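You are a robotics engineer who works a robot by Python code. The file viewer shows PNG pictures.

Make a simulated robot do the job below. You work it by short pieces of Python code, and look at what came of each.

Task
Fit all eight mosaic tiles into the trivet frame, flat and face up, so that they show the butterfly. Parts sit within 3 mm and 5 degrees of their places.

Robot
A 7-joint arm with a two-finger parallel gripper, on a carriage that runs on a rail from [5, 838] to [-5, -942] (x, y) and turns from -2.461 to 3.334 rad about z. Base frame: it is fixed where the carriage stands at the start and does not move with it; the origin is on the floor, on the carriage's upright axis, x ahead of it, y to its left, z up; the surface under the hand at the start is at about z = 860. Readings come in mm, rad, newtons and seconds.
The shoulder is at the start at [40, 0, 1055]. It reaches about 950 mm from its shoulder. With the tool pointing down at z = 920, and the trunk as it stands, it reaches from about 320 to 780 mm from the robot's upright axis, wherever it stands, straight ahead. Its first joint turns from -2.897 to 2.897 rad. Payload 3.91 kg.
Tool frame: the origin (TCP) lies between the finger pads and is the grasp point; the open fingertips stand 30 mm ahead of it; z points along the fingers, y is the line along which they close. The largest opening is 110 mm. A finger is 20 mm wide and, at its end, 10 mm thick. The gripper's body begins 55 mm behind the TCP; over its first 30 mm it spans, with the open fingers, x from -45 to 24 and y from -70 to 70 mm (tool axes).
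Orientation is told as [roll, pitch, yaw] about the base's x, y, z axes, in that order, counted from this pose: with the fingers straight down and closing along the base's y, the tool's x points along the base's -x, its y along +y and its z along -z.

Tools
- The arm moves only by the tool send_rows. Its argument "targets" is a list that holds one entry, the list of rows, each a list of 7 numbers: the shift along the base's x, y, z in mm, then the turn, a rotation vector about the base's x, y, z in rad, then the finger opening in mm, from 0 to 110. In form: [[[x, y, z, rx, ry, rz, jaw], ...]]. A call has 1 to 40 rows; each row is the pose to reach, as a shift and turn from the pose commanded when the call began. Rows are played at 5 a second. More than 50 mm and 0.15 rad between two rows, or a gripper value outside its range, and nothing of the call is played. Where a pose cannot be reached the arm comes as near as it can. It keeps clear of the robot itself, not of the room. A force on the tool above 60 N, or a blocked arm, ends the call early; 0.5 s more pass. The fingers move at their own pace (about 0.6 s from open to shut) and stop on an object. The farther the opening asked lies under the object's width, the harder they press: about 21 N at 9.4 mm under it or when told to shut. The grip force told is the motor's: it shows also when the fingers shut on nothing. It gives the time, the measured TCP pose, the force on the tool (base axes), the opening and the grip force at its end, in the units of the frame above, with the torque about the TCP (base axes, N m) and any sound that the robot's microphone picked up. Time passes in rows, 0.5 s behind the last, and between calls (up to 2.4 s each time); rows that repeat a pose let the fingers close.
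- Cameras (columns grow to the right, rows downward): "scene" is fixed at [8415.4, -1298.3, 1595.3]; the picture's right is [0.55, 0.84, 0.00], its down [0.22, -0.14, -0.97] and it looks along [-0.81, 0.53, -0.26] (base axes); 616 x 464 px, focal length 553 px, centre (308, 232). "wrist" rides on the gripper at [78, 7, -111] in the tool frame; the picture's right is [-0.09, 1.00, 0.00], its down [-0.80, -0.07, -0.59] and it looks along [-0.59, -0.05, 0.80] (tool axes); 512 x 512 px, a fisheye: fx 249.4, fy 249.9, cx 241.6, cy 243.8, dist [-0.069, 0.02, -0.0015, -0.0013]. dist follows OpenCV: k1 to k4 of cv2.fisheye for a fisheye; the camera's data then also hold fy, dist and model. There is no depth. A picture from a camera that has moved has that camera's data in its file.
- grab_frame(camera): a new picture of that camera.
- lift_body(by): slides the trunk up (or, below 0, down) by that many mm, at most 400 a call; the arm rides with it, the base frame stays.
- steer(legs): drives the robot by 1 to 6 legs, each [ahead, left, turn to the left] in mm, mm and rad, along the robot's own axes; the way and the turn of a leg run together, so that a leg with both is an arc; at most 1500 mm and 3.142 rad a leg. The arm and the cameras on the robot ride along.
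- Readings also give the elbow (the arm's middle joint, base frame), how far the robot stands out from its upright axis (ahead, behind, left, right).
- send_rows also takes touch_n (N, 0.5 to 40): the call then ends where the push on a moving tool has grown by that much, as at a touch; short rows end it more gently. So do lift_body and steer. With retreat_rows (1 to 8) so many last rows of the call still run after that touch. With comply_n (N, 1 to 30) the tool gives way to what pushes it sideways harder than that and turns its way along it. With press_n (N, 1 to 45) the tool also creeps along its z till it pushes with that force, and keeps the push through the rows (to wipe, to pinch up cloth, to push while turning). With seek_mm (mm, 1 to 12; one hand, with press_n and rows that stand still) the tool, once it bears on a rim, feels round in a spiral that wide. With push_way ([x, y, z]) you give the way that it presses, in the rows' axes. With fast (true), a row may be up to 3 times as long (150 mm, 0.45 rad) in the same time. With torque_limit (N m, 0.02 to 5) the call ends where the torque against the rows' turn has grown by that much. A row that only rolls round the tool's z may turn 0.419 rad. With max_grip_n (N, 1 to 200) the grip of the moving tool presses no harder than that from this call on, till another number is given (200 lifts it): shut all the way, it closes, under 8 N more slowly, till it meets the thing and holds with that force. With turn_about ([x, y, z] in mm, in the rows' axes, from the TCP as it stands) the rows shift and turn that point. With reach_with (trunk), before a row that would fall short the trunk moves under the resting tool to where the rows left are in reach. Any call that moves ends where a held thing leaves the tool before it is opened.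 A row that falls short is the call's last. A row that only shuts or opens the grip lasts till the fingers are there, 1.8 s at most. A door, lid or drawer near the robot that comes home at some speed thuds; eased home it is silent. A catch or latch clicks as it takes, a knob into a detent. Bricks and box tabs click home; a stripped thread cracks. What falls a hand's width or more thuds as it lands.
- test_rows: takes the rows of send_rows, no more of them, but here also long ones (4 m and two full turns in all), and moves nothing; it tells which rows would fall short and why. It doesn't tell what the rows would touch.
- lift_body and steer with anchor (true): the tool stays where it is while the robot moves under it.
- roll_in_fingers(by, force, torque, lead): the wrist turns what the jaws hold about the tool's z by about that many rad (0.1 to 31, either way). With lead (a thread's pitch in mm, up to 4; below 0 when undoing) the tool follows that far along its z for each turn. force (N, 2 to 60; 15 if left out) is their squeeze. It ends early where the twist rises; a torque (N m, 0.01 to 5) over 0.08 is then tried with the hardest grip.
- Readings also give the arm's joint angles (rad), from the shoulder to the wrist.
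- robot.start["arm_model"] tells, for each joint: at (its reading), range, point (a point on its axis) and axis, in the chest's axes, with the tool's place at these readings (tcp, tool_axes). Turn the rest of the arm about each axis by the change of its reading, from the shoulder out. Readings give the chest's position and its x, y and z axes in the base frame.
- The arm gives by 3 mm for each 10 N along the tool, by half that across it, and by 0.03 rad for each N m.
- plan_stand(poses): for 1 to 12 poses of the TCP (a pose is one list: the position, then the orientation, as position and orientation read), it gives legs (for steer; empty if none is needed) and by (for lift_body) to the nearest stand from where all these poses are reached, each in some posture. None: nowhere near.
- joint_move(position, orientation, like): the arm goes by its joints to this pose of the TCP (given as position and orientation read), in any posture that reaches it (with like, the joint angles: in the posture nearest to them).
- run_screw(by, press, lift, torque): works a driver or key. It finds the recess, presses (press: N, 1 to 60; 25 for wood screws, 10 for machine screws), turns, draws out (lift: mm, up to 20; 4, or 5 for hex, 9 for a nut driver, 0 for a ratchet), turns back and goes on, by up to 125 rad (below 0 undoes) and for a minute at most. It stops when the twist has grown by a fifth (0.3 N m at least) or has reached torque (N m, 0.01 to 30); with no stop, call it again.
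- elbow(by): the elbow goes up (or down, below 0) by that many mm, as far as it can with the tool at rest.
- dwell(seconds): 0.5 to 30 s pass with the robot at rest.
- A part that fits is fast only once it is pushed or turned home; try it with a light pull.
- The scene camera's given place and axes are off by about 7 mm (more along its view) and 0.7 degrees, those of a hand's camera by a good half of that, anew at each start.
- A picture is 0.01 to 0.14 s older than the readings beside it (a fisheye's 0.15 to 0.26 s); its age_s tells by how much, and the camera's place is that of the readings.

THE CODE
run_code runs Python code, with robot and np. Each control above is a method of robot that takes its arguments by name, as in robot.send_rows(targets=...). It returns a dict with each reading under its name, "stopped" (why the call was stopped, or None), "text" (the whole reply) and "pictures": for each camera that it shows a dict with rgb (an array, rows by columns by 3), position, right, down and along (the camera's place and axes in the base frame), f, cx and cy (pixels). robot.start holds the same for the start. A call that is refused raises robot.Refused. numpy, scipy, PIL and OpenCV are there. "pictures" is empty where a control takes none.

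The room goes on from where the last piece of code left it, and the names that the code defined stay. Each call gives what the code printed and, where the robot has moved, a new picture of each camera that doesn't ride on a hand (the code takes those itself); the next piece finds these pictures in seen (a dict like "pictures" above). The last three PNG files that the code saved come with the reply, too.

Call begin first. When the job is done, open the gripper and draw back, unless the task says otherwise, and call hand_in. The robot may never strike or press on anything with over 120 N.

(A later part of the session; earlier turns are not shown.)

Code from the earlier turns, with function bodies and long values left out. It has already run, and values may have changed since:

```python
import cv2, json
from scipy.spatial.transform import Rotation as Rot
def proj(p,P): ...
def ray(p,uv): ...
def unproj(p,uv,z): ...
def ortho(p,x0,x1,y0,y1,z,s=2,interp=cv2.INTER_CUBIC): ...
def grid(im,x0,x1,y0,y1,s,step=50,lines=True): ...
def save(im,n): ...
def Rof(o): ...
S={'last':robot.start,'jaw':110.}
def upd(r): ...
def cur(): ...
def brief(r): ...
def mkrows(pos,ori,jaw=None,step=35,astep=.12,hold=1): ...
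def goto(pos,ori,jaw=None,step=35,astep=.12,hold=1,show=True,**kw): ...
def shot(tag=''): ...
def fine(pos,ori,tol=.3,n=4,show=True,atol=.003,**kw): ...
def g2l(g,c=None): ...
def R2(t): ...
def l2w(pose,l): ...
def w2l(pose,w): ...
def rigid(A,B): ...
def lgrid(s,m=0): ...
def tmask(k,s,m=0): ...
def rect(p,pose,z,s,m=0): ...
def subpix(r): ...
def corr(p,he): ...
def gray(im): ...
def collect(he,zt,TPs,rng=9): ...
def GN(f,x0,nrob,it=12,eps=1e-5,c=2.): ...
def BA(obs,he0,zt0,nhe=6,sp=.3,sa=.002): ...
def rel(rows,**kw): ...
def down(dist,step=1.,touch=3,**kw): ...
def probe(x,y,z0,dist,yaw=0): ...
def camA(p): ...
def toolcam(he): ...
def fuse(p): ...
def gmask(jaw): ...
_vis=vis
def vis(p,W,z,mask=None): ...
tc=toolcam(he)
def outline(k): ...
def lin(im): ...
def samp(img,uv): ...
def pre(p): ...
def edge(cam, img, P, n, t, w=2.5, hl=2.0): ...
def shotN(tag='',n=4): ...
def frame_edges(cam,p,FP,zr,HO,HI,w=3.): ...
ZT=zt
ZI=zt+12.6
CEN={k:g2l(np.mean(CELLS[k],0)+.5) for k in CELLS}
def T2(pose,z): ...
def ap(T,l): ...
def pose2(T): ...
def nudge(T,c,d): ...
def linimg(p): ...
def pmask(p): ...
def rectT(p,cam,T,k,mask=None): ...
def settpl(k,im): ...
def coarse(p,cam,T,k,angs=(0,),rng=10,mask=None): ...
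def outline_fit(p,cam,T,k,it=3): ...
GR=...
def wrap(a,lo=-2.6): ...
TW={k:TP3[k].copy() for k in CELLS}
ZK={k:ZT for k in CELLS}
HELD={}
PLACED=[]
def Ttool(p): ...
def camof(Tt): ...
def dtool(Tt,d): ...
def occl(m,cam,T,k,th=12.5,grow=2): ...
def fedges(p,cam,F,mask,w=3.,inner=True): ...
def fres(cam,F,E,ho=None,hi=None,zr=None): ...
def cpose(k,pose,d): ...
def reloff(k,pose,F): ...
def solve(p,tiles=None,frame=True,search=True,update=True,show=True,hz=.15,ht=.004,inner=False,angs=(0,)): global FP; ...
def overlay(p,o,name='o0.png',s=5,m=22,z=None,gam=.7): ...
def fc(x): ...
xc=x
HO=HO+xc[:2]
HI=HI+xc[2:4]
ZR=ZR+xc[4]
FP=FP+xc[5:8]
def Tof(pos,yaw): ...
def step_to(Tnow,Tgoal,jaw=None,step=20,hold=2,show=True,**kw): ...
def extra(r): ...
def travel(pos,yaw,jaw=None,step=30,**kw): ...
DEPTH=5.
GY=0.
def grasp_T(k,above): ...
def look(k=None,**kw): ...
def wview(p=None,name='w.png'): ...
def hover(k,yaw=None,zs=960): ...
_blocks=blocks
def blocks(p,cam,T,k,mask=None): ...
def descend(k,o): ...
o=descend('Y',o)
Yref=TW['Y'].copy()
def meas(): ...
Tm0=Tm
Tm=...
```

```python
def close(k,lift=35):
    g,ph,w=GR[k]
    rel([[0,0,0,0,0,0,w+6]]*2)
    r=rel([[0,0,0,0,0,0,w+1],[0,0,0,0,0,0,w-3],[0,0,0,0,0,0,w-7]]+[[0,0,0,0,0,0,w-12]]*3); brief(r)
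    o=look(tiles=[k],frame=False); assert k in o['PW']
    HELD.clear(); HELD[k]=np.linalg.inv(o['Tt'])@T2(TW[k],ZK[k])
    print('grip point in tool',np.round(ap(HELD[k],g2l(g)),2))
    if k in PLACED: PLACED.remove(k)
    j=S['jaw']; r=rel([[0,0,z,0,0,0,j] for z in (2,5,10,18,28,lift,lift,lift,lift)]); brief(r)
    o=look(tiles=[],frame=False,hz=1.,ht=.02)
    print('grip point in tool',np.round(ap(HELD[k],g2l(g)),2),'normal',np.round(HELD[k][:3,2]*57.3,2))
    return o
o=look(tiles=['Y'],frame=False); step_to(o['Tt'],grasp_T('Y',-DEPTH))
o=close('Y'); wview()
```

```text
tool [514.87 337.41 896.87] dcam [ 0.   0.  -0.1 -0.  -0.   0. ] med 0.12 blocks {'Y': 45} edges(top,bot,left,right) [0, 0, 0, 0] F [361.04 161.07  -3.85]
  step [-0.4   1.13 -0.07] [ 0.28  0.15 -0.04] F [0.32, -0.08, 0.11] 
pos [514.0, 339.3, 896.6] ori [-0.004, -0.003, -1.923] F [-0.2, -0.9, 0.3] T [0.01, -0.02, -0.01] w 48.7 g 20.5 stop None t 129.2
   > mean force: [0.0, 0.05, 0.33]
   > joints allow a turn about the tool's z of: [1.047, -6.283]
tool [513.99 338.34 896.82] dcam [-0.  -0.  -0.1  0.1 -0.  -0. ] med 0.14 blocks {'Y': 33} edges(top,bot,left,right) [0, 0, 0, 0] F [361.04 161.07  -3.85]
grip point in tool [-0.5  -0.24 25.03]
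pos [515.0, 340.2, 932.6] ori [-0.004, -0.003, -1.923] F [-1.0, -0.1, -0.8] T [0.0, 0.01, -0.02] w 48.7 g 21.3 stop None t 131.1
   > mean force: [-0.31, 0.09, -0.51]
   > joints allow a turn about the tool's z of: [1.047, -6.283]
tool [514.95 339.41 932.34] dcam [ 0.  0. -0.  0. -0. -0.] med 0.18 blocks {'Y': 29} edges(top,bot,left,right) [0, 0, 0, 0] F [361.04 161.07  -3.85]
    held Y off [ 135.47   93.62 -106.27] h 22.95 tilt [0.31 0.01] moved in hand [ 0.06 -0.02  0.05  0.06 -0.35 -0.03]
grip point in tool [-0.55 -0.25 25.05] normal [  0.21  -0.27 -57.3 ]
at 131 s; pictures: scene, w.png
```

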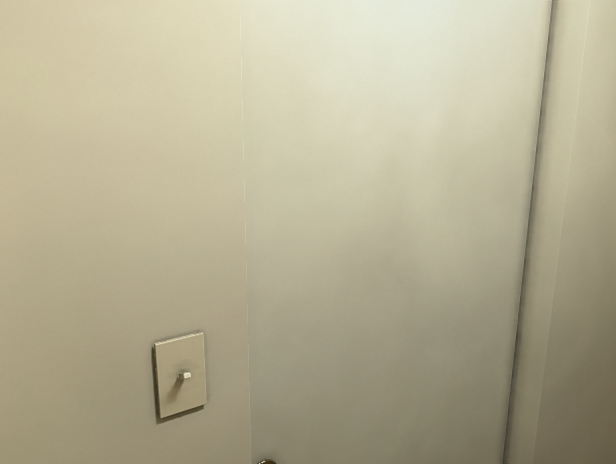

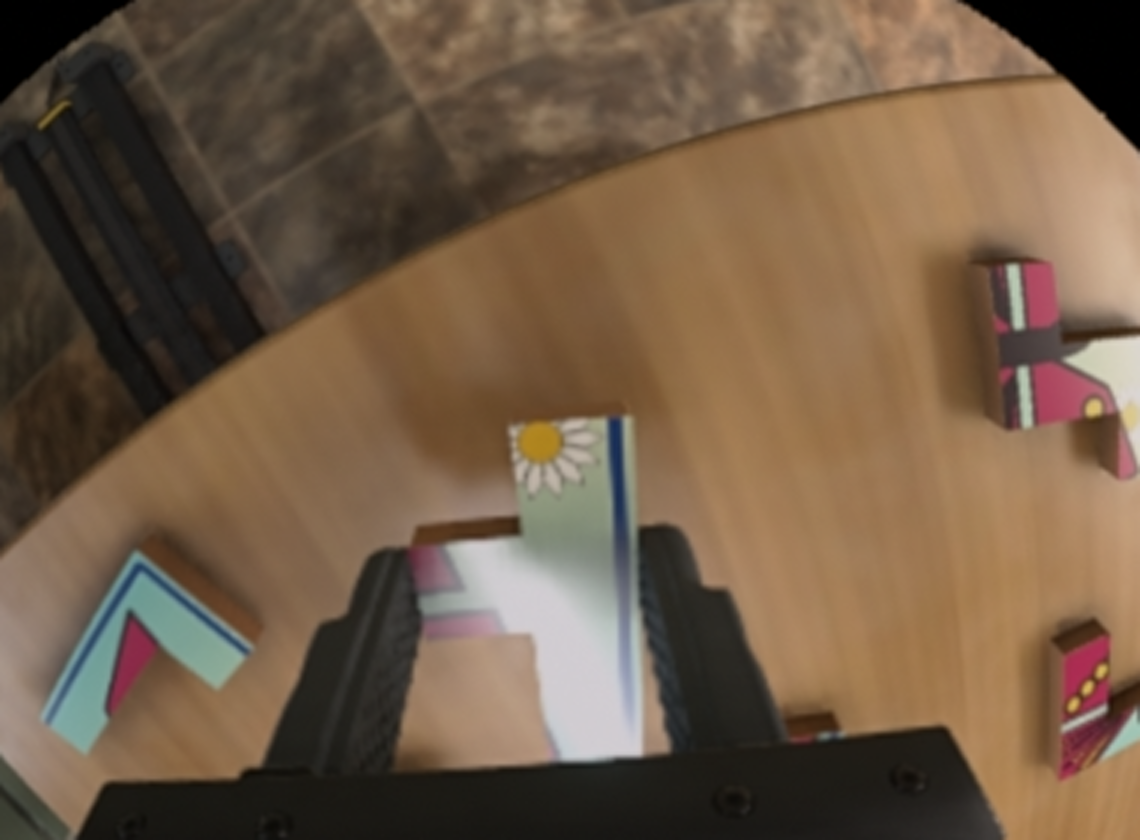

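```python
GY=-.24
def fedges(p,cam,F,mask,w=3.,inner=True):
    img=pre(p); out=[]
    for H,kind in ((HO,0),(HI,1))[:1+inner]:
        for ax in (0,1):
            for sg in (-1,1):
                nl=np.zeros(2); nl[ax]=sg; tl=np.array([-nl[1],nl[0]]); L=(HI[1-ax]-6) if kind else HO[1-ax]-6; nw=np.array([*(R2(F[2])@nl),0])
                for u in np.arange(-L,L+.1,7):
                    W=l2w(F,nl*H[ax]+tl*u); P=np.array([*W,ZR]); dd=cam['position']-P
                    if dd@nw>(12 if kind==0 else -25) or np.linalg.norm(dd)>270: continue
                    if not _vis(cam,W+np.array([[0,0],2.5*nw[:2],-2.5*nw[:2]]),ZR,mask).all(): continue
                    sh=max(0,dd@nw)*11/dd[2] if kind==0 else 0
                    e=edge(cam,img,P+sh*nw,nw,np.array([-nw[1],nw[0],0]),w=w if kind==0 else 1.6)
                    if e is None: continue
                    if kind==0 and (e[1]<.08 or e[2].sum()>e[3].sum()): continue
                    if kind==1 and e[2].sum()>.75*e[3].sum(): continue
                    out.append((kind,ax,sg,*proj(cam,P+e[0]*nw)))
    return np.array(out).reshape(-1,5)
def goal_T(k,off,h,F=None):
    F=FP if F is None else F
    c=l2w(F,CEN[k]+np.array(off[:2])); th=F[2]+(off[2] if len(off)>2 else 0)
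    return T2(np.array([*(c-R2(th)@CEN[k]),th]),ZI+h)@np.linalg.inv(HELD[k])
def carry(k,off,h=30,yaw=None,zs=965):
    T=goal_T(k,off,h); yaw=wrap(FP[2]+GR[k][1]) if yaw is None else yaw
    P,_=cur()
    if P[2]<zs-5: rel([[0,0,(zs-P[2])*u,0,0,0,S['jaw']] for u in (.3,.65,1)])
    travel([*T[:2,3],zs],yaw,step=22)
    o=look(hz=.4,ht=.008)
    step_to(o['Tt'],goal_T(k,off,h),step=10)
    return look(hz=.2)
o=carry('Y',(-3,-3),20); overlay(S['p'],o); wview()
```

```text
at [360.5, 232.1, 965.7] [0.005, 0.003, -0.063] [-0.401, 0.253, 0.248, 2.171, -0.086, 0.726, 0.771]
tool [360.92 232.15 964.31] dcam [ 0.  -0.  -1.  -0.3  1.4 -0.1] med 0.12 blocks {'L': 66, 'Y': 32} edges(top,bot,left,right) [6, 29, 1, 0] F [361.32 161.89  -3.8 ]
    held Y off [-4.7  -5.11  0.16] h 54.95 tilt [-0.06  0.46] moved in hand [-0.03 -0.09  0.04 -0.03 -0.   -0.1 ]
  step [  1.58   1.41 -34.9 ] [-0.46 -0.03 -0.21] F [0.1, -0.01, -0.93] 
tool [362.26 233.28 931.82] dcam [ 0.   0.   0.1 -1.2  0.1  0. ] med 0.1 blocks {'L': 67, 'Y': 33} edges(top,bot,left,right) [0, 31, 6, 9] F [360.86 161.18  -3.91]
    held Y off [-2.94 -3.35  0.1 ] h 22.51 tilt [0.38 0.05] moved in hand [-0.    0.01  0.01 -0.01  0.01  0.02]
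at 137 s; pictures: scene, o0.png, w.png
```

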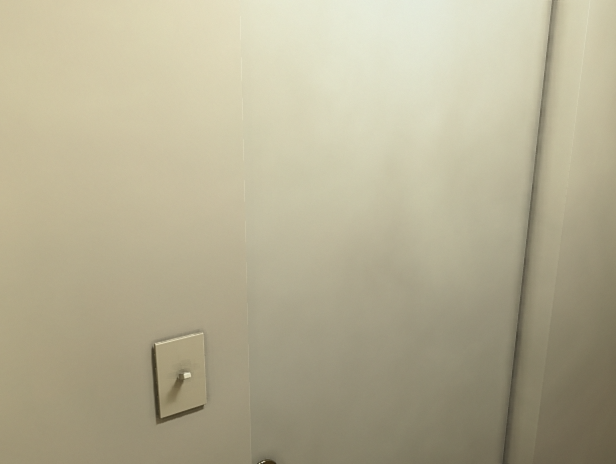

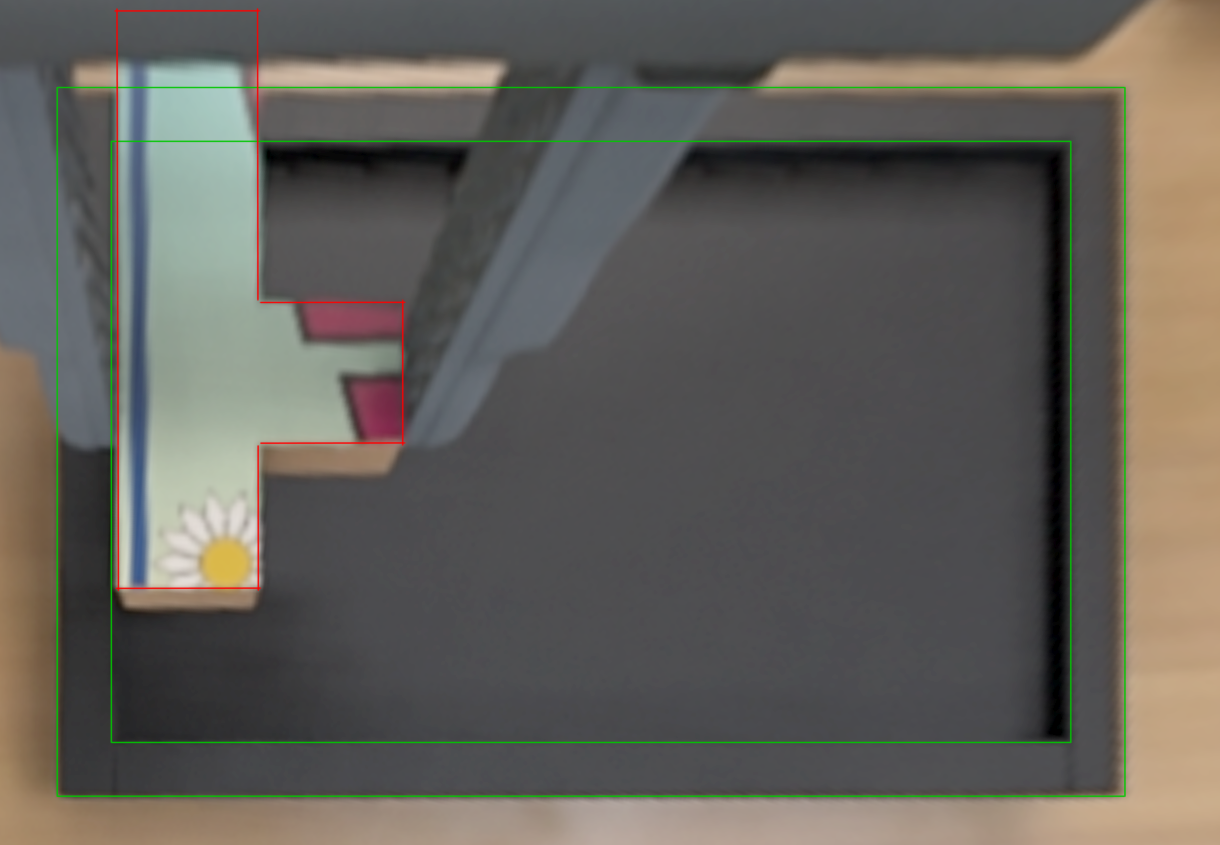

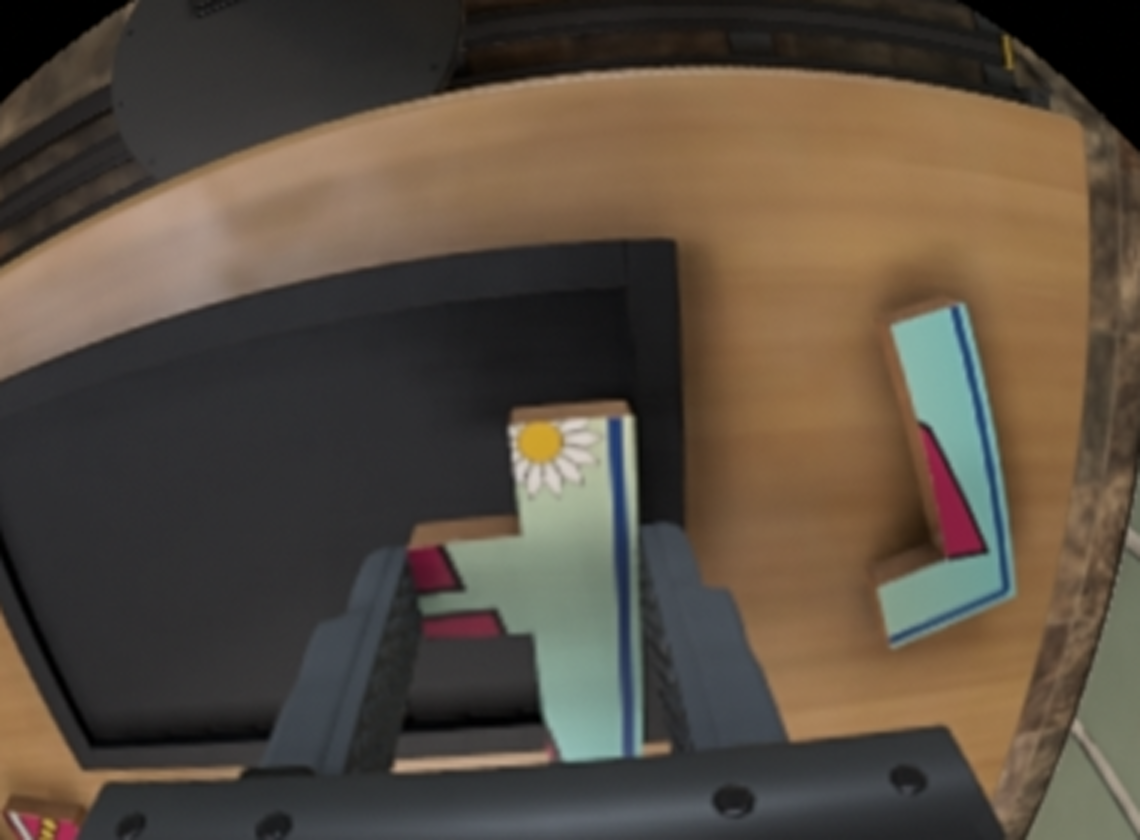

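```python
def gmask(jaw):
    m=np.zeros((512,512),np.uint8); cv2.circle(m,(242,244),252,1,-1)
    cv2.fillPoly(m,[np.array([(0,512),(55,320),(78,278),(97,279),(170,276),(247,272),(320,266),(378,260),(398,257),(428,370),(512,512)])],0)
    for sg in (-1,1):
        for (y1,z0,z1,xw) in ((11,6,30,10.5),(17,-60,10,11.5),(28,-60,-50,16)):
            P=np.array([[x,GY+sg*(jaw/2+y),z] for x in(-xw,xw) for y in(0,y1) for z in(z0,z1)])
            cv2.fillConvexPoly(m,cv2.convexHull(np.round(proj(tc,P)).astype(np.int32)),0)
    return cv2.erode(m,np.ones((3,3),np.uint8))
p=S['p']; p.pop('mask')
def edgerep(o):
    E=o['E']; r=fres(o['cam'],o['F'],E)
    print({(int(kd),int(a),int(s)):(int(m.sum()),round(float(np.median(r[m])),2)) for kd in(0,1) for a in(0,1) for s in(1,-1) for m in [(E[:,0]==kd)&(E[:,1]==a)&(E[:,2]==s)] if m.any()})
o=solve(p,update=False,inner=True); edgerep(o)
o=solve(p,update=False,inner=True,tiles=[]); edgerep(o)
print(w2l(o['F'],o['cam']['position'][:2]))
overlay(p,o)
v=p['rgb'].copy(); v[p['mask']==0]//=2; v[p['mask']==0,2]+=60
wview(dict(rgb=v))
```

```text
tool [362.23 233.3  931.77] dcam [ 0.   0.   0.1 -1.1  0.4  0. ] med 0.12 blocks {'L': 67, 'Y': 39} edges(top,bot,left,right) [11, 31, 6, 20] F [360.8  161.21  -3.91]
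    held Y off [-2.95 -3.36  0.09] h 22.5 tilt [0.36 0.07] moved in hand [-0.02  0.    0.04  0.01  0.01 -0.01]
{(0, 0, -1): (31, 0.01), (0, 1, 1): (6, -0.04), (0, 1, -1): (9, -0.06), (1, 0, 1): (11, -0.0), (1, 1, -1): (11, 0.04)}
tool [362.2  233.34 931.83] dcam [ 0.  -0.   0.2 -0.6  0.6  0. ] med 0.14 blocks {'Y': 39} edges(top,bot,left,right) [11, 31, 6, 20] F [360.77 161.28  -3.91]
    held Y off [-2.95 -3.38  0.09] h 22.56 tilt [0.34 0.09] moved in hand [-0.02  0.    0.04  0.01  0.01 -0.01]
{(0, 0, -1): (31, 0.01), (0, 1, 1): (6, -0.04), (0, 1, -1): (9, -0.06), (1, 0, 1): (11, 0.02), (1, 1, -1): (11, 0.05)}
[-84.09577726  82.24609346]
at 137 s; pictures: o0.png, w.png
```

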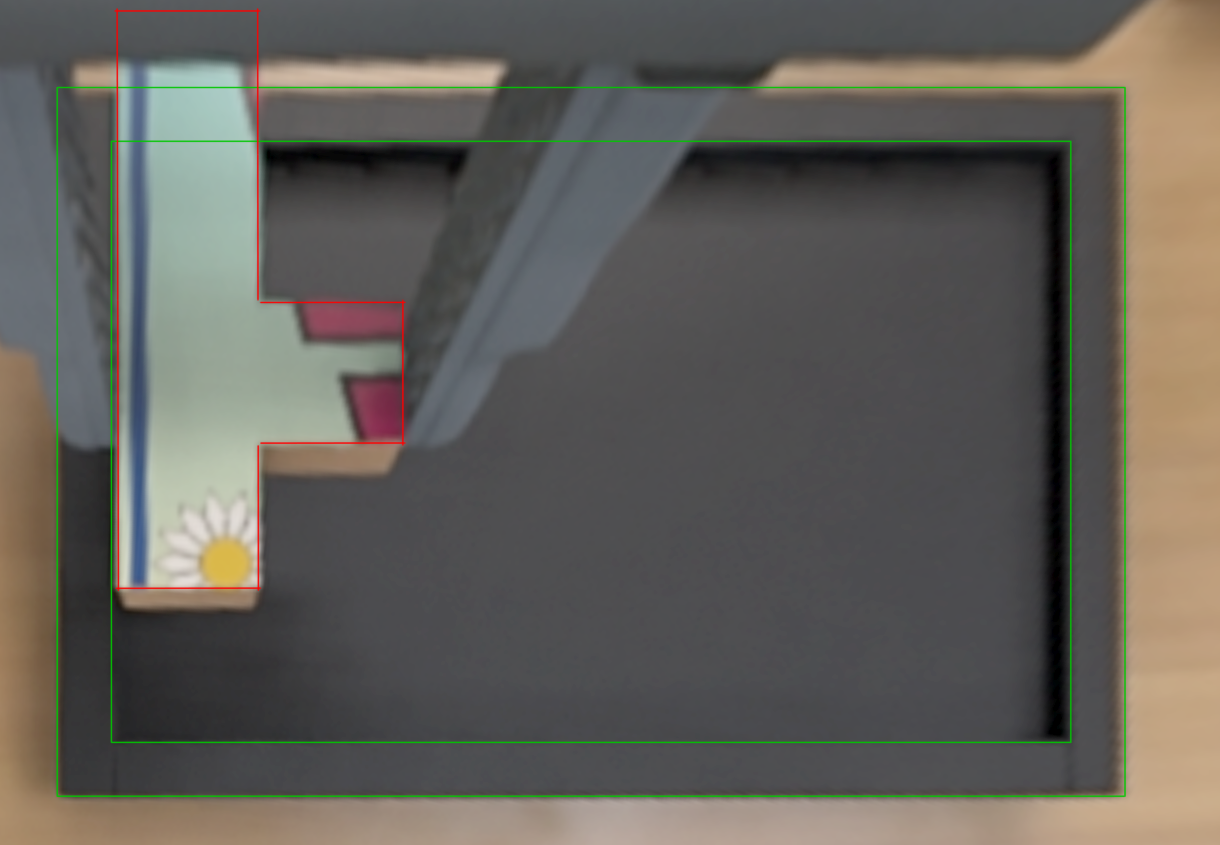

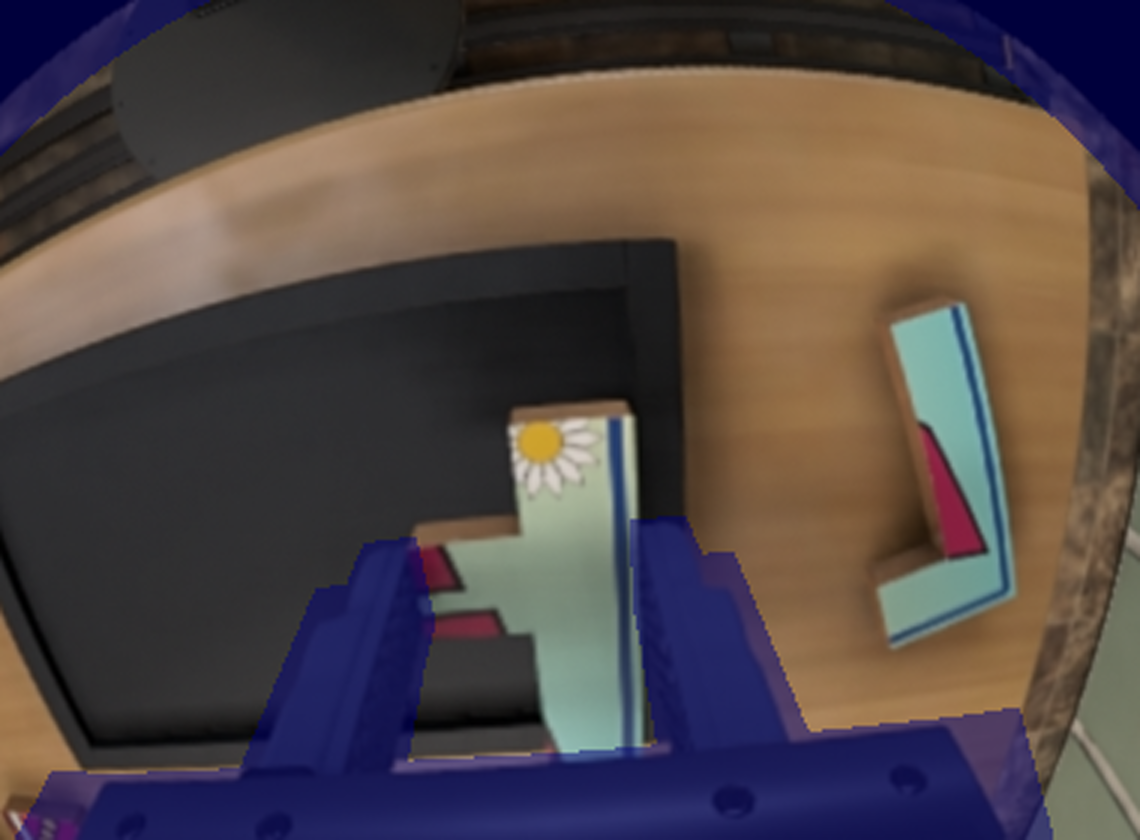

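```python
def look(k=None,**kw):
    kw.setdefault('inner',True)
    p=shotN(); return solve(p,**kw)
def line(o):
    k=next(iter(HELD)); print('   ',k,'off',np.round(o['off']*[1,1,57.3],2),'h',round(o['h'],2),'tilt',np.round(o['Tw'][2,:2]*57.3,2),'F',np.round(o['F']*[1,1,57.3],1),'force',S['last'].get('mean force',S['last']['ft_force']),'inhand',np.round(ap(HELD[k],g2l(GR[k][0])),2),'' if o['fok'] else 'FRAME?')
def move_held(o,k,off,h,gain=1.,step=1.,guard=3,level=False,hold=2):
    Tg=goal_T(k,off,h,o['F']); Tw=o['Tw']; Twg=Tg@HELD[k]
    rv=Rot.from_matrix(Twg[:3,:3]@Tw[:3,:3].T).as_rotvec()
    if not level: rv[:2]=0
    c=ap(Tw,CEN[k]); d=ap(Twg,CEN[k])-c
    d[:2]*=gain; rv*=gain
    if abs(d[2])<1.5: d[2]*=gain
    d=d+np.cross(rv,o['Tt'][:3,3]-c)
    n=max(1,int(np.ceil(np.linalg.norm(d)/step)))
    rows=[[*(d*(i+1)/n),*(rv*(i+1)/n),S['jaw']] for i in range(n)]; rows+=[rows[-1]]*hold
    r=rel(rows,**({'touch_n':guard} if guard else {})); extra(r)
    if guard: upd(robot.send_rows(targets=[[[0,0,0,0,0,0,S['jaw']]]*2]))
    return r
def servo(o,k,off,h,tol=.35,ttol=.2,htol=.8,n=8,guard=None,level=True):
    off=np.array([*off,0][:3],float)
    for i in range(n):
        e=o['off']-off
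        if np.abs(e[:2]).max()<tol and abs(e[2])*57.3<ttol and abs(o['h']-h)<htol and (not level or np.abs(o['Tw'][2,:2]).max()<.007): break
        r=move_held(o,k,off,h,gain=1. if np.abs(e[:2]).max()>1.5 else .7,step=4 if guard is None else 1,guard=guard,level=level and np.abs(o['Tw'][2,:2]).max()>.003)
        o=look(show=False); line(o)
        if r['stopped']: break
    return o
o=servo(o,'Y',(-3,-3),8,tol=.8)
r=move_held(o,'Y',(-3,-3),-2,step=.7); o=look(show=False); line(o)
```

```text
Y off [-2.22 -2.37  0.07] h 7.07 tilt [-0.32 -0.15] F [360.1 161.3  -3.9] force [0.24, 0.12, -0.69] inhand [-0.48 -0.31 24.95] 
    Y off [-3.27 -2.64 -0.37] h 8.42 tilt [0.05 0.01] F [361.  161.5  -3.8] force [-0.16, -0.29, -0.98] inhand [-0.45 -0.31 24.91] 
    Y off [-3.32 -2.86  0.2 ] h 7.74 tilt [ 0.03 -0.02] F [360.  161.3  -3.8] force [0.19, -0.04, -0.84] inhand [-0.44 -0.31 24.88] 
    Y off [-2.22 -3.29 -0.34] h -0.83 tilt [0.01 0.01] F [360.5 160.9  -3.9] force [-0.08, -0.36, -0.57] inhand [-0.43 -0.32 24.86]
at 144 s; pictures: scene
```

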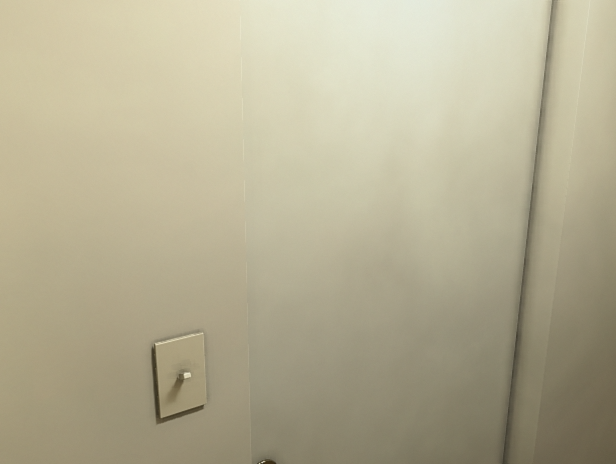

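```python
r=down(3,.3,2); extra(r); print(r['ft_force']); o=look(show=False); line(o)
r=upd(robot.dwell(seconds=1)); o=look(show=False); line(o)
```

```text
> stopped in row 2: the force on the tool changed by as much as was asked; the commanded pose now lies on the row's line, as far along as the tool got
[-1.5, 0.5, -0.4]
    Y off [-2.11 -3.19 -0.35] h -1.18 tilt [0.05 0.07] F [360.4 160.9  -3.9] force [-1.5, 0.5, -0.4] inhand [-0.42 -0.32 24.85] 
    Y off [-2.09 -3.18 -0.35] h -1.17 tilt [0.05 0.09] F [360.5 160.9  -3.9] force [-0.06, -0.09, 0.15] inhand [-0.42 -0.32 24.83]
at 146 s; pictures: scene
```

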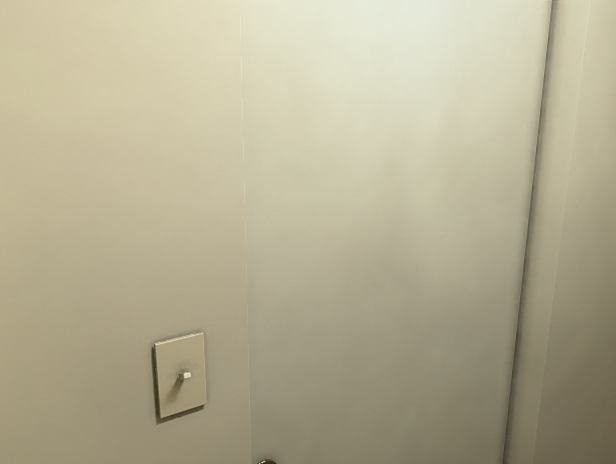

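```python
ZI=ZT+11.4
rel([[0,0,1.5,0,0,0,S['jaw']]]*3); o=look(show=False); line(o)
o=servo(o,'Y',(0.2,0.2),1.2,tol=.4,ttol=.2,htol=1.,guard=3,level=False)
```

```text
Y off [-2.1  -2.4  -0.37] h 1.45 tilt [-0.08  0.01] F [361.5 161.3  -3.8] force [0.25, 0.25, -0.7] inhand [-0.41 -0.32 24.82] 
    Y off [ 0.36 -0.54  0.13] h 0.61 tilt [-0.05  0.07] F [360.3 161.1  -3.8] force [-0.27, -0.09, -1.12] inhand [-0.4  -0.31 24.8 ] 
    Y off [0.15 0.54 0.16] h 0.95 tilt [-0.09  0.04] F [360.7 161.2  -3.8] force [-0.53, -0.15, -1.01] inhand [-0.4  -0.32 24.8 ]
at 150 s; pictures: scene
```

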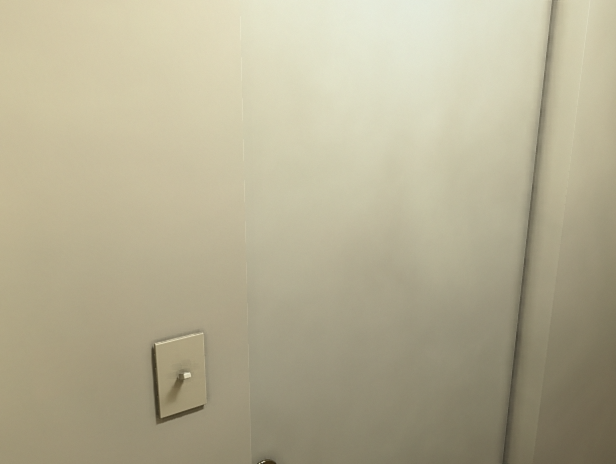

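```python
def release(k,o,extra_open=7,up=30):
    w=GR[k][2]
    r=rel([[0,0,0,0,0,0,j] for j in (w-5,w-1,w+3,w+extra_open,w+extra_open)]); extra(r); print('w',r['gripper_width'],'F',r['ft_force'])
    TW[k]=pose2(o['Tw']); ZK[k]=ZI; HELD.clear(); PLACED.append(k)
    j=S['jaw']; r=rel([[0,0,z,0,0,0,j] for z in (2,5,10,18,up,up,up)]); extra(r)
    return look()
def survey(pos=(440,161,950),yaw=0,jaw=110):
    P,_=cur()
    if P[2]<945: rel([[0,0,(950-P[2])*u,0,0,0,S['jaw']] for u in (.5,1)])
    travel(pos,yaw,jaw=jaw); o=look(); edgerep(o); overlay(S['p'],o); return o
o=release('Y',o)
o=survey((440,200,945))
T,n,r=outline_fit(S['p'],o['cam'],T2(TW['Y'],ZI),'Y'); print(T[2,3]-ZT,n,r)
```

```text
w 56.6 F [0.9, 0.5, 0.3]
tool [365.89 236.28 938.92] dcam [-0.  -0.   0.1 -0.1 -0.6 -0. ] med 0.22 blocks {'L': 67, 'Y': 31} edges(top,bot,left,right) [21, 31, 0, 13] F [360.83 161.97  -3.87]
    Y in frame (up,left,deg) [ 0.11  0.21 -0.02]
  at [438.7, 200.5, 945.9] [-0.002, 0.002, 0.001] [-0.255, 0.396, 0.246, 2.025, -0.138, 0.74, 0.585]
tool [438.55 200.06 945.4 ] dcam [-0.  -0.   0.   1.5 -1.2  0. ] med 0.21 blocks {'L': 67, 'Y': 39, 'P': 6} edges(top,bot,left,right) [56, 49, 23, 34] F [360.69 162.42  -3.85]
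    Y in frame (up,left,deg) [0.22 0.18 0.01]
{(0, 0, 1): (31, -0.01), (0, 0, -1): (23, -0.02), (0, 1, 1): (20, 0.05), (0, 1, -1): (17, -0.05), (1, 0, 1): (25, -0.02), (1, 0, -1): (26, -0.01), (1, 1, 1): (3, -0.09), (1, 1, -1): (17, 0.09)}
10.946847812509986 56 0.05750849549717606
at 155 s; pictures: scene, o0.png
```

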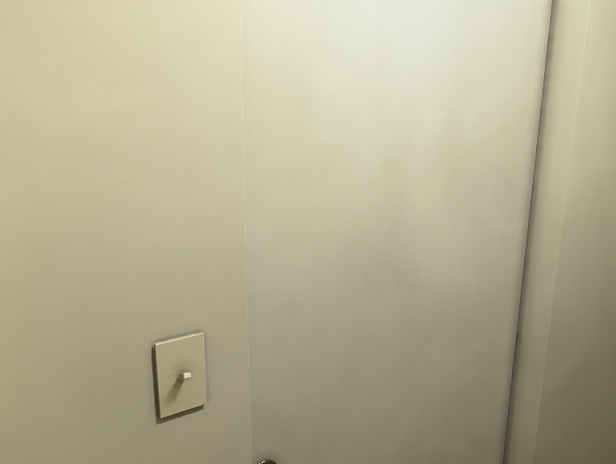

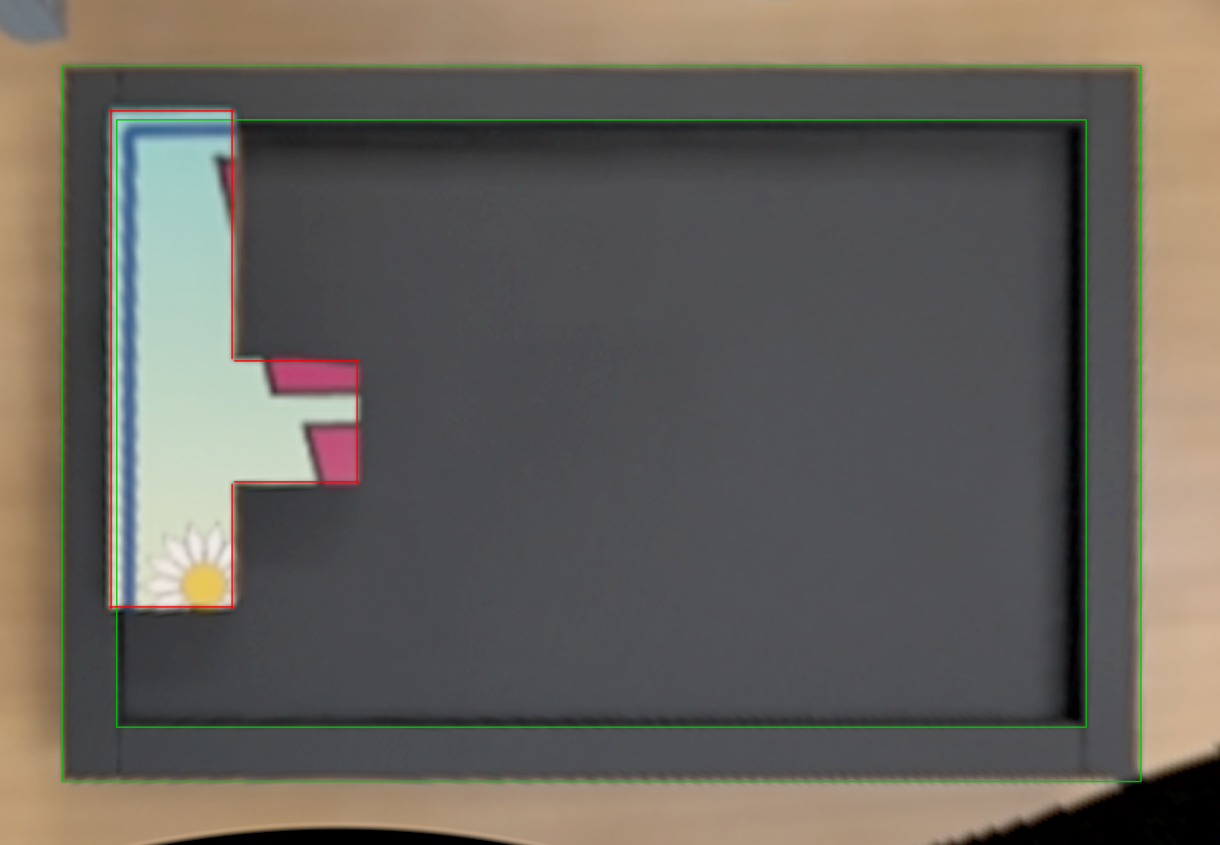

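```python
ZI=ZT+11.3; ZK['Y']=ZI
def pick(k,yaw=None):
    o=hover(k,yaw); o=descend(k,o)
    for i in range(3):
        e=grasp_T(k,-DEPTH)[:3,3]-o['Tt'][:3,3]
        if np.abs(e[:2]).max()<.8 and abs(e[2])<.6: break
        G=grasp_T(k,-DEPTH); G[:3,3]-=.25*e; step_to(o['Tt'],G); o=look(tiles=[k],frame=False,show=False)
    print('err',np.round(grasp_T(k,-DEPTH)[:3,3]-o['Tt'][:3,3],2))
    return close(k)
o=pick('P'); wview()
o=carry('P',(1.5,-3),20); edgerep(o); overlay(S['p'],o)
```

```text
at [543.2, 195.5, 960.5] [0.004, -0.009, 1.268] [-0.003, 0.611, 0.503, 1.679, -0.34, 0.937, -0.634]
tool [542.8  195.67 959.6 ] dcam [ 0.   0.  -0.5  0.5  0.2 -0. ] med 0.13 blocks {'P': 59} edges(top,bot,left,right) [0, 0, 0, 0] F [360.69 162.42  -3.85]
  step [ -0.78   0.16 -37.8 ] [-0.53 -0.07  0.14] F [0.08, 0.13, -0.42] 
tool [543.29 197.11 921.8 ] dcam [-0.  -0.   0.8  1.6 -0.4  0. ] med 0.13 blocks {'P': 56} edges(top,bot,left,right) [0, 0, 0, 0] F [360.69 162.42  -3.85]
err [-0.22 -1.12 -0.  ]
  step [ -0.22  -1.12 -17.  ] [-0.01  0.11  0.21] F [-0.26, -0.09, -0.22] 
tool [541.76 195.54 903.62] dcam [ 0.   0.  -0.3  0.5 -0.  -0. ] med 0.11 blocks {'P': 51} edges(top,bot,left,right) [0, 0, 0, 0] F [360.69 162.42  -3.85]
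err [0.82 0.78 1.18]
  step [ 0.82  0.78 -6.82] [ 0.33 -0.15 -0.08] F [-0.25, -0.25, 0.17] 
tool [542.28 196.08 896.51] dcam [-0.  -0.   0.2  1.2 -0.1 -0. ] med 0.1 blocks {'P': 51} edges(top,bot,left,right) [0, 0, 0, 0] F [360.69 162.42  -3.85]
err [0.26 0.03 0.29] [-0.08  0.23 -0.1 ]
err [0.26 0.03 0.29]
pos [542.8, 197.0, 895.9] ori [-0.004, -0.001, 1.271] F [1.2, 0.1, -0.2] T [0.01, 0.01, 0.02] w 48.5 g 21.1 stop None t 163.7
   > mean force: [0.02, -0.16, 0.05]
   > joints allow a turn about the tool's z of: [4.712, -2.967]
tool [542.3  196.13 896.45] dcam [-0.  -0.   0.2  1.2 -0.1 -0. ] med 0.12 blocks {'P': 48} edges(top,bot,left,right) [0, 0, 0, 0] F [360.69 162.42  -3.85]
grip point in tool [-0.19 -0.33 24.65]
pos [541.9, 195.4, 932.7] ori [-0.004, -0.001, 1.271] F [-0.3, -0.1, -1.2] T [0.01, 0.0, -0.01] w 48.5 g 20.8 stop None t 165.8
   > mean force: [-0.2, 0.03, -1.01]
   > joints allow a turn about the tool's z of: [4.712, -2.793]
tool [542.29 194.94 932.42] dcam [ 0.  0. -0. -0. -0. -0.] med 0.11 blocks {'P': 47} edges(top,bot,left,right) [0, 0, 0, 0] F [360.69 162.42  -3.85]
    held P off [143.36   7.67 -13.53] h 24.77 tilt [-0.15 -0.51] moved in hand [ 0.01 -0.04  0.1  -0.39  0.19 -0.04]
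grip point in tool [-0.15 -0.34 24.5 ] normal [ -0.54  -0.39 -57.3 ]
  at [401.8, 192.5, 966.7] [0.006, 0.004, 1.504] [0.082, 0.335, 0.654, 2.121, -0.286, 0.782, -0.749]
tool [401.83 191.85 966.17] dcam [ 0.   0.  -0.7  0.2 -0.3 -0. ] med 0.2 blocks {'W': 10, 'P': 49} edges(top,bot,left,right) [32, 56, 2, 37] F [360.78 161.84  -3.74]
    held P off [ 1.7  -3.58 -0.24] h 58.45 tilt [-0.72 -0.74] moved in hand [-0.02 -0.01 -0.01  0.02 -0.02 -0.01]
  step [ -0.46   0.29 -38.57] [ 0.69 -0.77  0.24] F [-0.57, 0.11, -1.27] 
tool [401.83 192.75 924.47] dcam [-0.  -0.   0.1  0.3 -0.5  0. ] med 0.2 blocks {'Y': 6, 'P': 47} edges(top,bot,left,right) [32, 56, 2, 20] F [361.46 162.19  -3.83]
    held P off [ 1.29 -2.54  0.28] h 16.89 tilt [0.24 0.26] moved in hand [-0.01  0.02 -0.03  0.01  0.03  0.  ]
{(0, 0, 1): (18, -0.03), (0, 0, -1): (28, 0.05), (0, 1, -1): (4, -0.14), (1, 0, 1): (14, 0.05), (1, 0, -1): (28, -0.04), (1, 1, 1): (2, -0.63), (1, 1, -1): (16, 0.03)}
at 170 s; pictures: scene, w.png, o0.png
```

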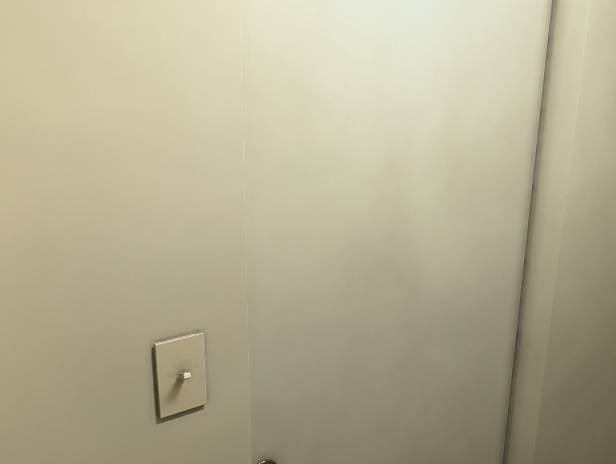

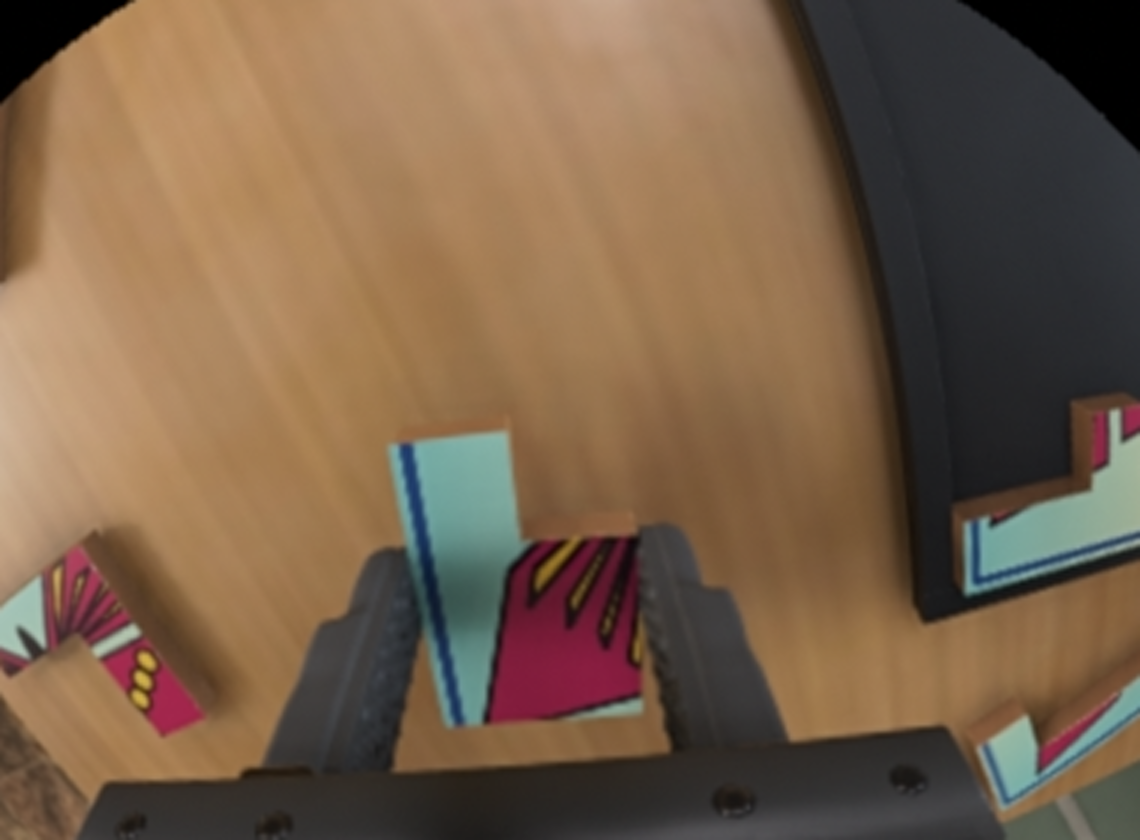

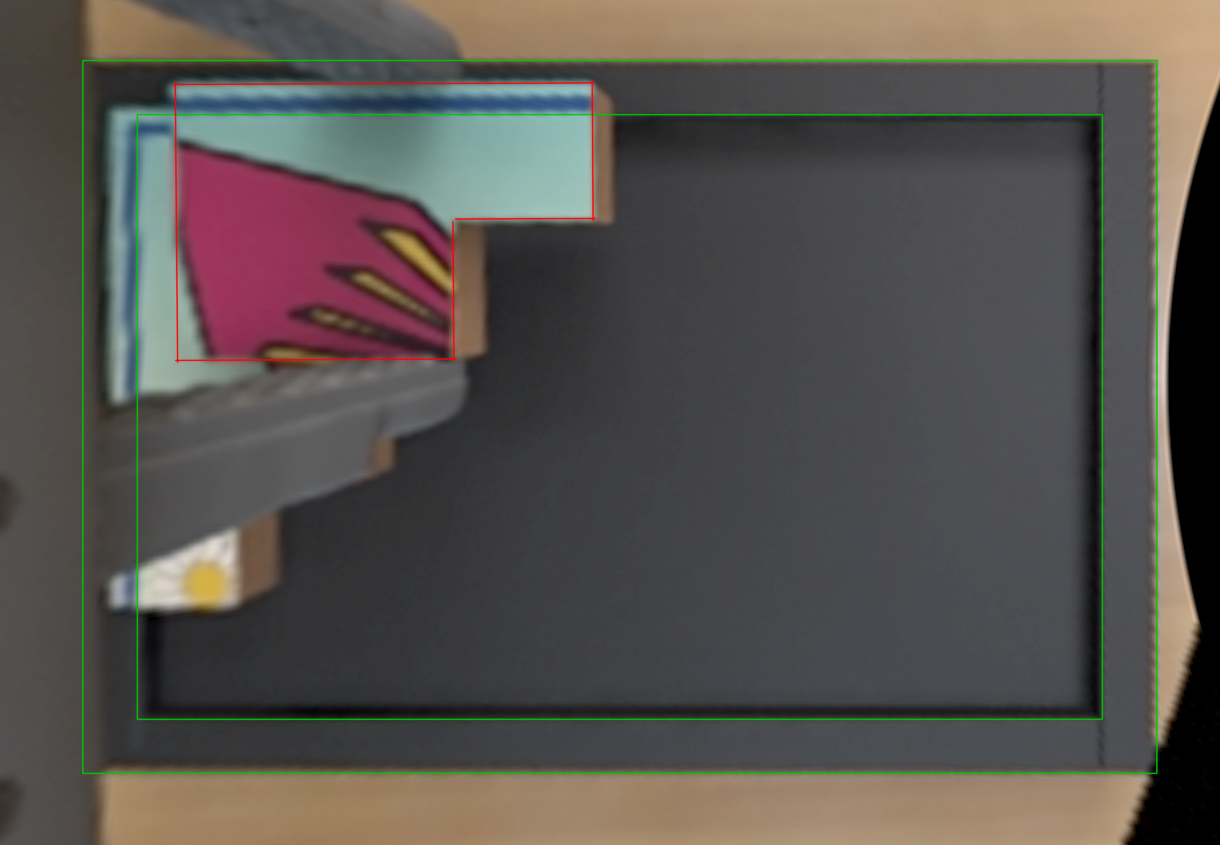

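```python
def lower(o,k,off,h,step=.8,guard=3):
    r=move_held(o,k,off,h,step=step,guard=guard,gain=.7); o=look(show=False); line(o); o['stopped']=r['stopped']; return o
o=servo(o,'P',(1.5,-3),15,tol=.7,htol=2.5)
o=lower(o,'P',(1.5,-3),8.5)
if not o['stopped']:
    o=servo(o,'P',(0.15,-3),7.5,tol=.3,ttol=.25,htol=1.,guard=3)
    o=lower(o,'P',(.15,-3),1.5)
```

```text
P off [ 2.13 -2.76 -0.2 ] h 16.07 tilt [ 0.06 -0.01] F [361.2 160.8  -3.7] force [0.25, -0.31, -0.81] inhand [-0.15 -0.32 24.54] 
    P off [ 1.64 -3.94 -0.04] h 15.81 tilt [ 0.1  -0.03] F [361.5 160.9  -3.9] force [0.08, -0.06, -0.67] inhand [-0.15 -0.32 24.54] 
    P off [ 1.22 -2.55  0.02] h 14.47 tilt [ 0.   -0.03] F [361.2 161.6  -3.9] force [-0.6, 0.14, -0.6] inhand [-0.15 -0.32 24.54] 
    P off [ 2.36 -3.14 -0.01] h 8.28 tilt [ 0.06 -0.03] F [360.9 161.   -3.9] force [-0.23, -0.12, -0.58] inhand [-0.15 -0.32 24.54] 
    P off [ 0.31 -3.78 -0.01] h 7.84 tilt [ 0.03 -0.05] F [361.1 161.3  -3.9] force [-0.11, 0.36, -0.53] inhand [-0.17 -0.32 24.55] 
    P off [-0.46 -3.24 -0.03] h 7.31 tilt [-0.02 -0.04] F [360.8 160.2  -3.9] force [0.26, 0.1, -0.95] inhand [-0.18 -0.33 24.56] 
    P off [-0.46 -3.23 -0.03] h 7.31 tilt [-0.02 -0.05] F [360.8 160.1  -3.9] force [0.13, 0.01, -1.04] inhand [-0.18 -0.33 24.56] 
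    P off [-0.46 -3.22 -0.03] h 7.31 tilt [-0.03 -0.06] F [360.8 160.1  -3.9] force [-0.13, -0.16, -0.46] inhand [-0.18 -0.33 24.57] 
    P off [ 0.29 -1.79 -0.01] h 8.09 tilt [ 0.01 -0.05] F [362.1 161.3  -3.9] force [0.08, 0.09, -0.58] inhand [-0.19 -0.33 24.57] 
    P off [ 0.29 -1.8  -0.01] h 8.09 tilt [ 0.01 -0.04] F [362.2 161.3  -3.9] force [-0.07, -0.08, -1.13] inhand [-0.19 -0.33 24.57] 
    P off [ 1.39 -2.97 -0.02] h 6.73 tilt [ 0.01 -0.05] F [361.4 160.5  -3.9] force [0.15, -0.02, -0.73] inhand [-0.19 -0.33 24.57] 
    P off [ 0.   -3.33 -0.  ] h 7.49 tilt [ 0.02 -0.06] F [360.9 161.   -3.9] force [0.24, -0.13, -0.53] inhand [-0.19 -0.33 24.57] 
    P off [-0.29 -2.53 -0.02] h 1.53 tilt [ 0.06 -0.06] F [361.1 160.8  -3.9] force [-0.26, 0.16, -0.69] inhand [-0.2  -0.33 24.57]
at 189 s; pictures: scene
```

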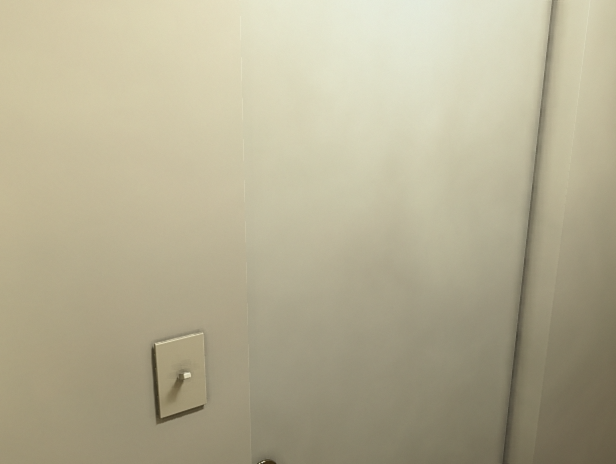

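```python
o=servo(o,'P',(0.25,0.3),1.,tol=.42,ttol=.25,htol=1.1,guard=3,level=False,n=10)
```

```text
P off [ 0.52 -0.    0.31] h 1.64 tilt [-0.14 -0.1 ] F [360.8 161.3  -3.8] force [-1.08, -0.28, -0.4] inhand [-0.19 -0.32 24.57] 
    P off [0.51 0.02 0.32] h 1.61 tilt [-0.16 -0.1 ] F [360.8 161.3  -3.8] force [-1.47, -0.44, -0.59] inhand [-0.19 -0.32 24.57] 
    P off [ 0.59  0.03 -0.18] h 0.44 tilt [-0.14 -0.09] F [361.4 161.2  -3.8] force [0.39, -0.13, -0.51] inhand [-0.19 -0.33 24.57]
at 193 s; pictures: scene
```

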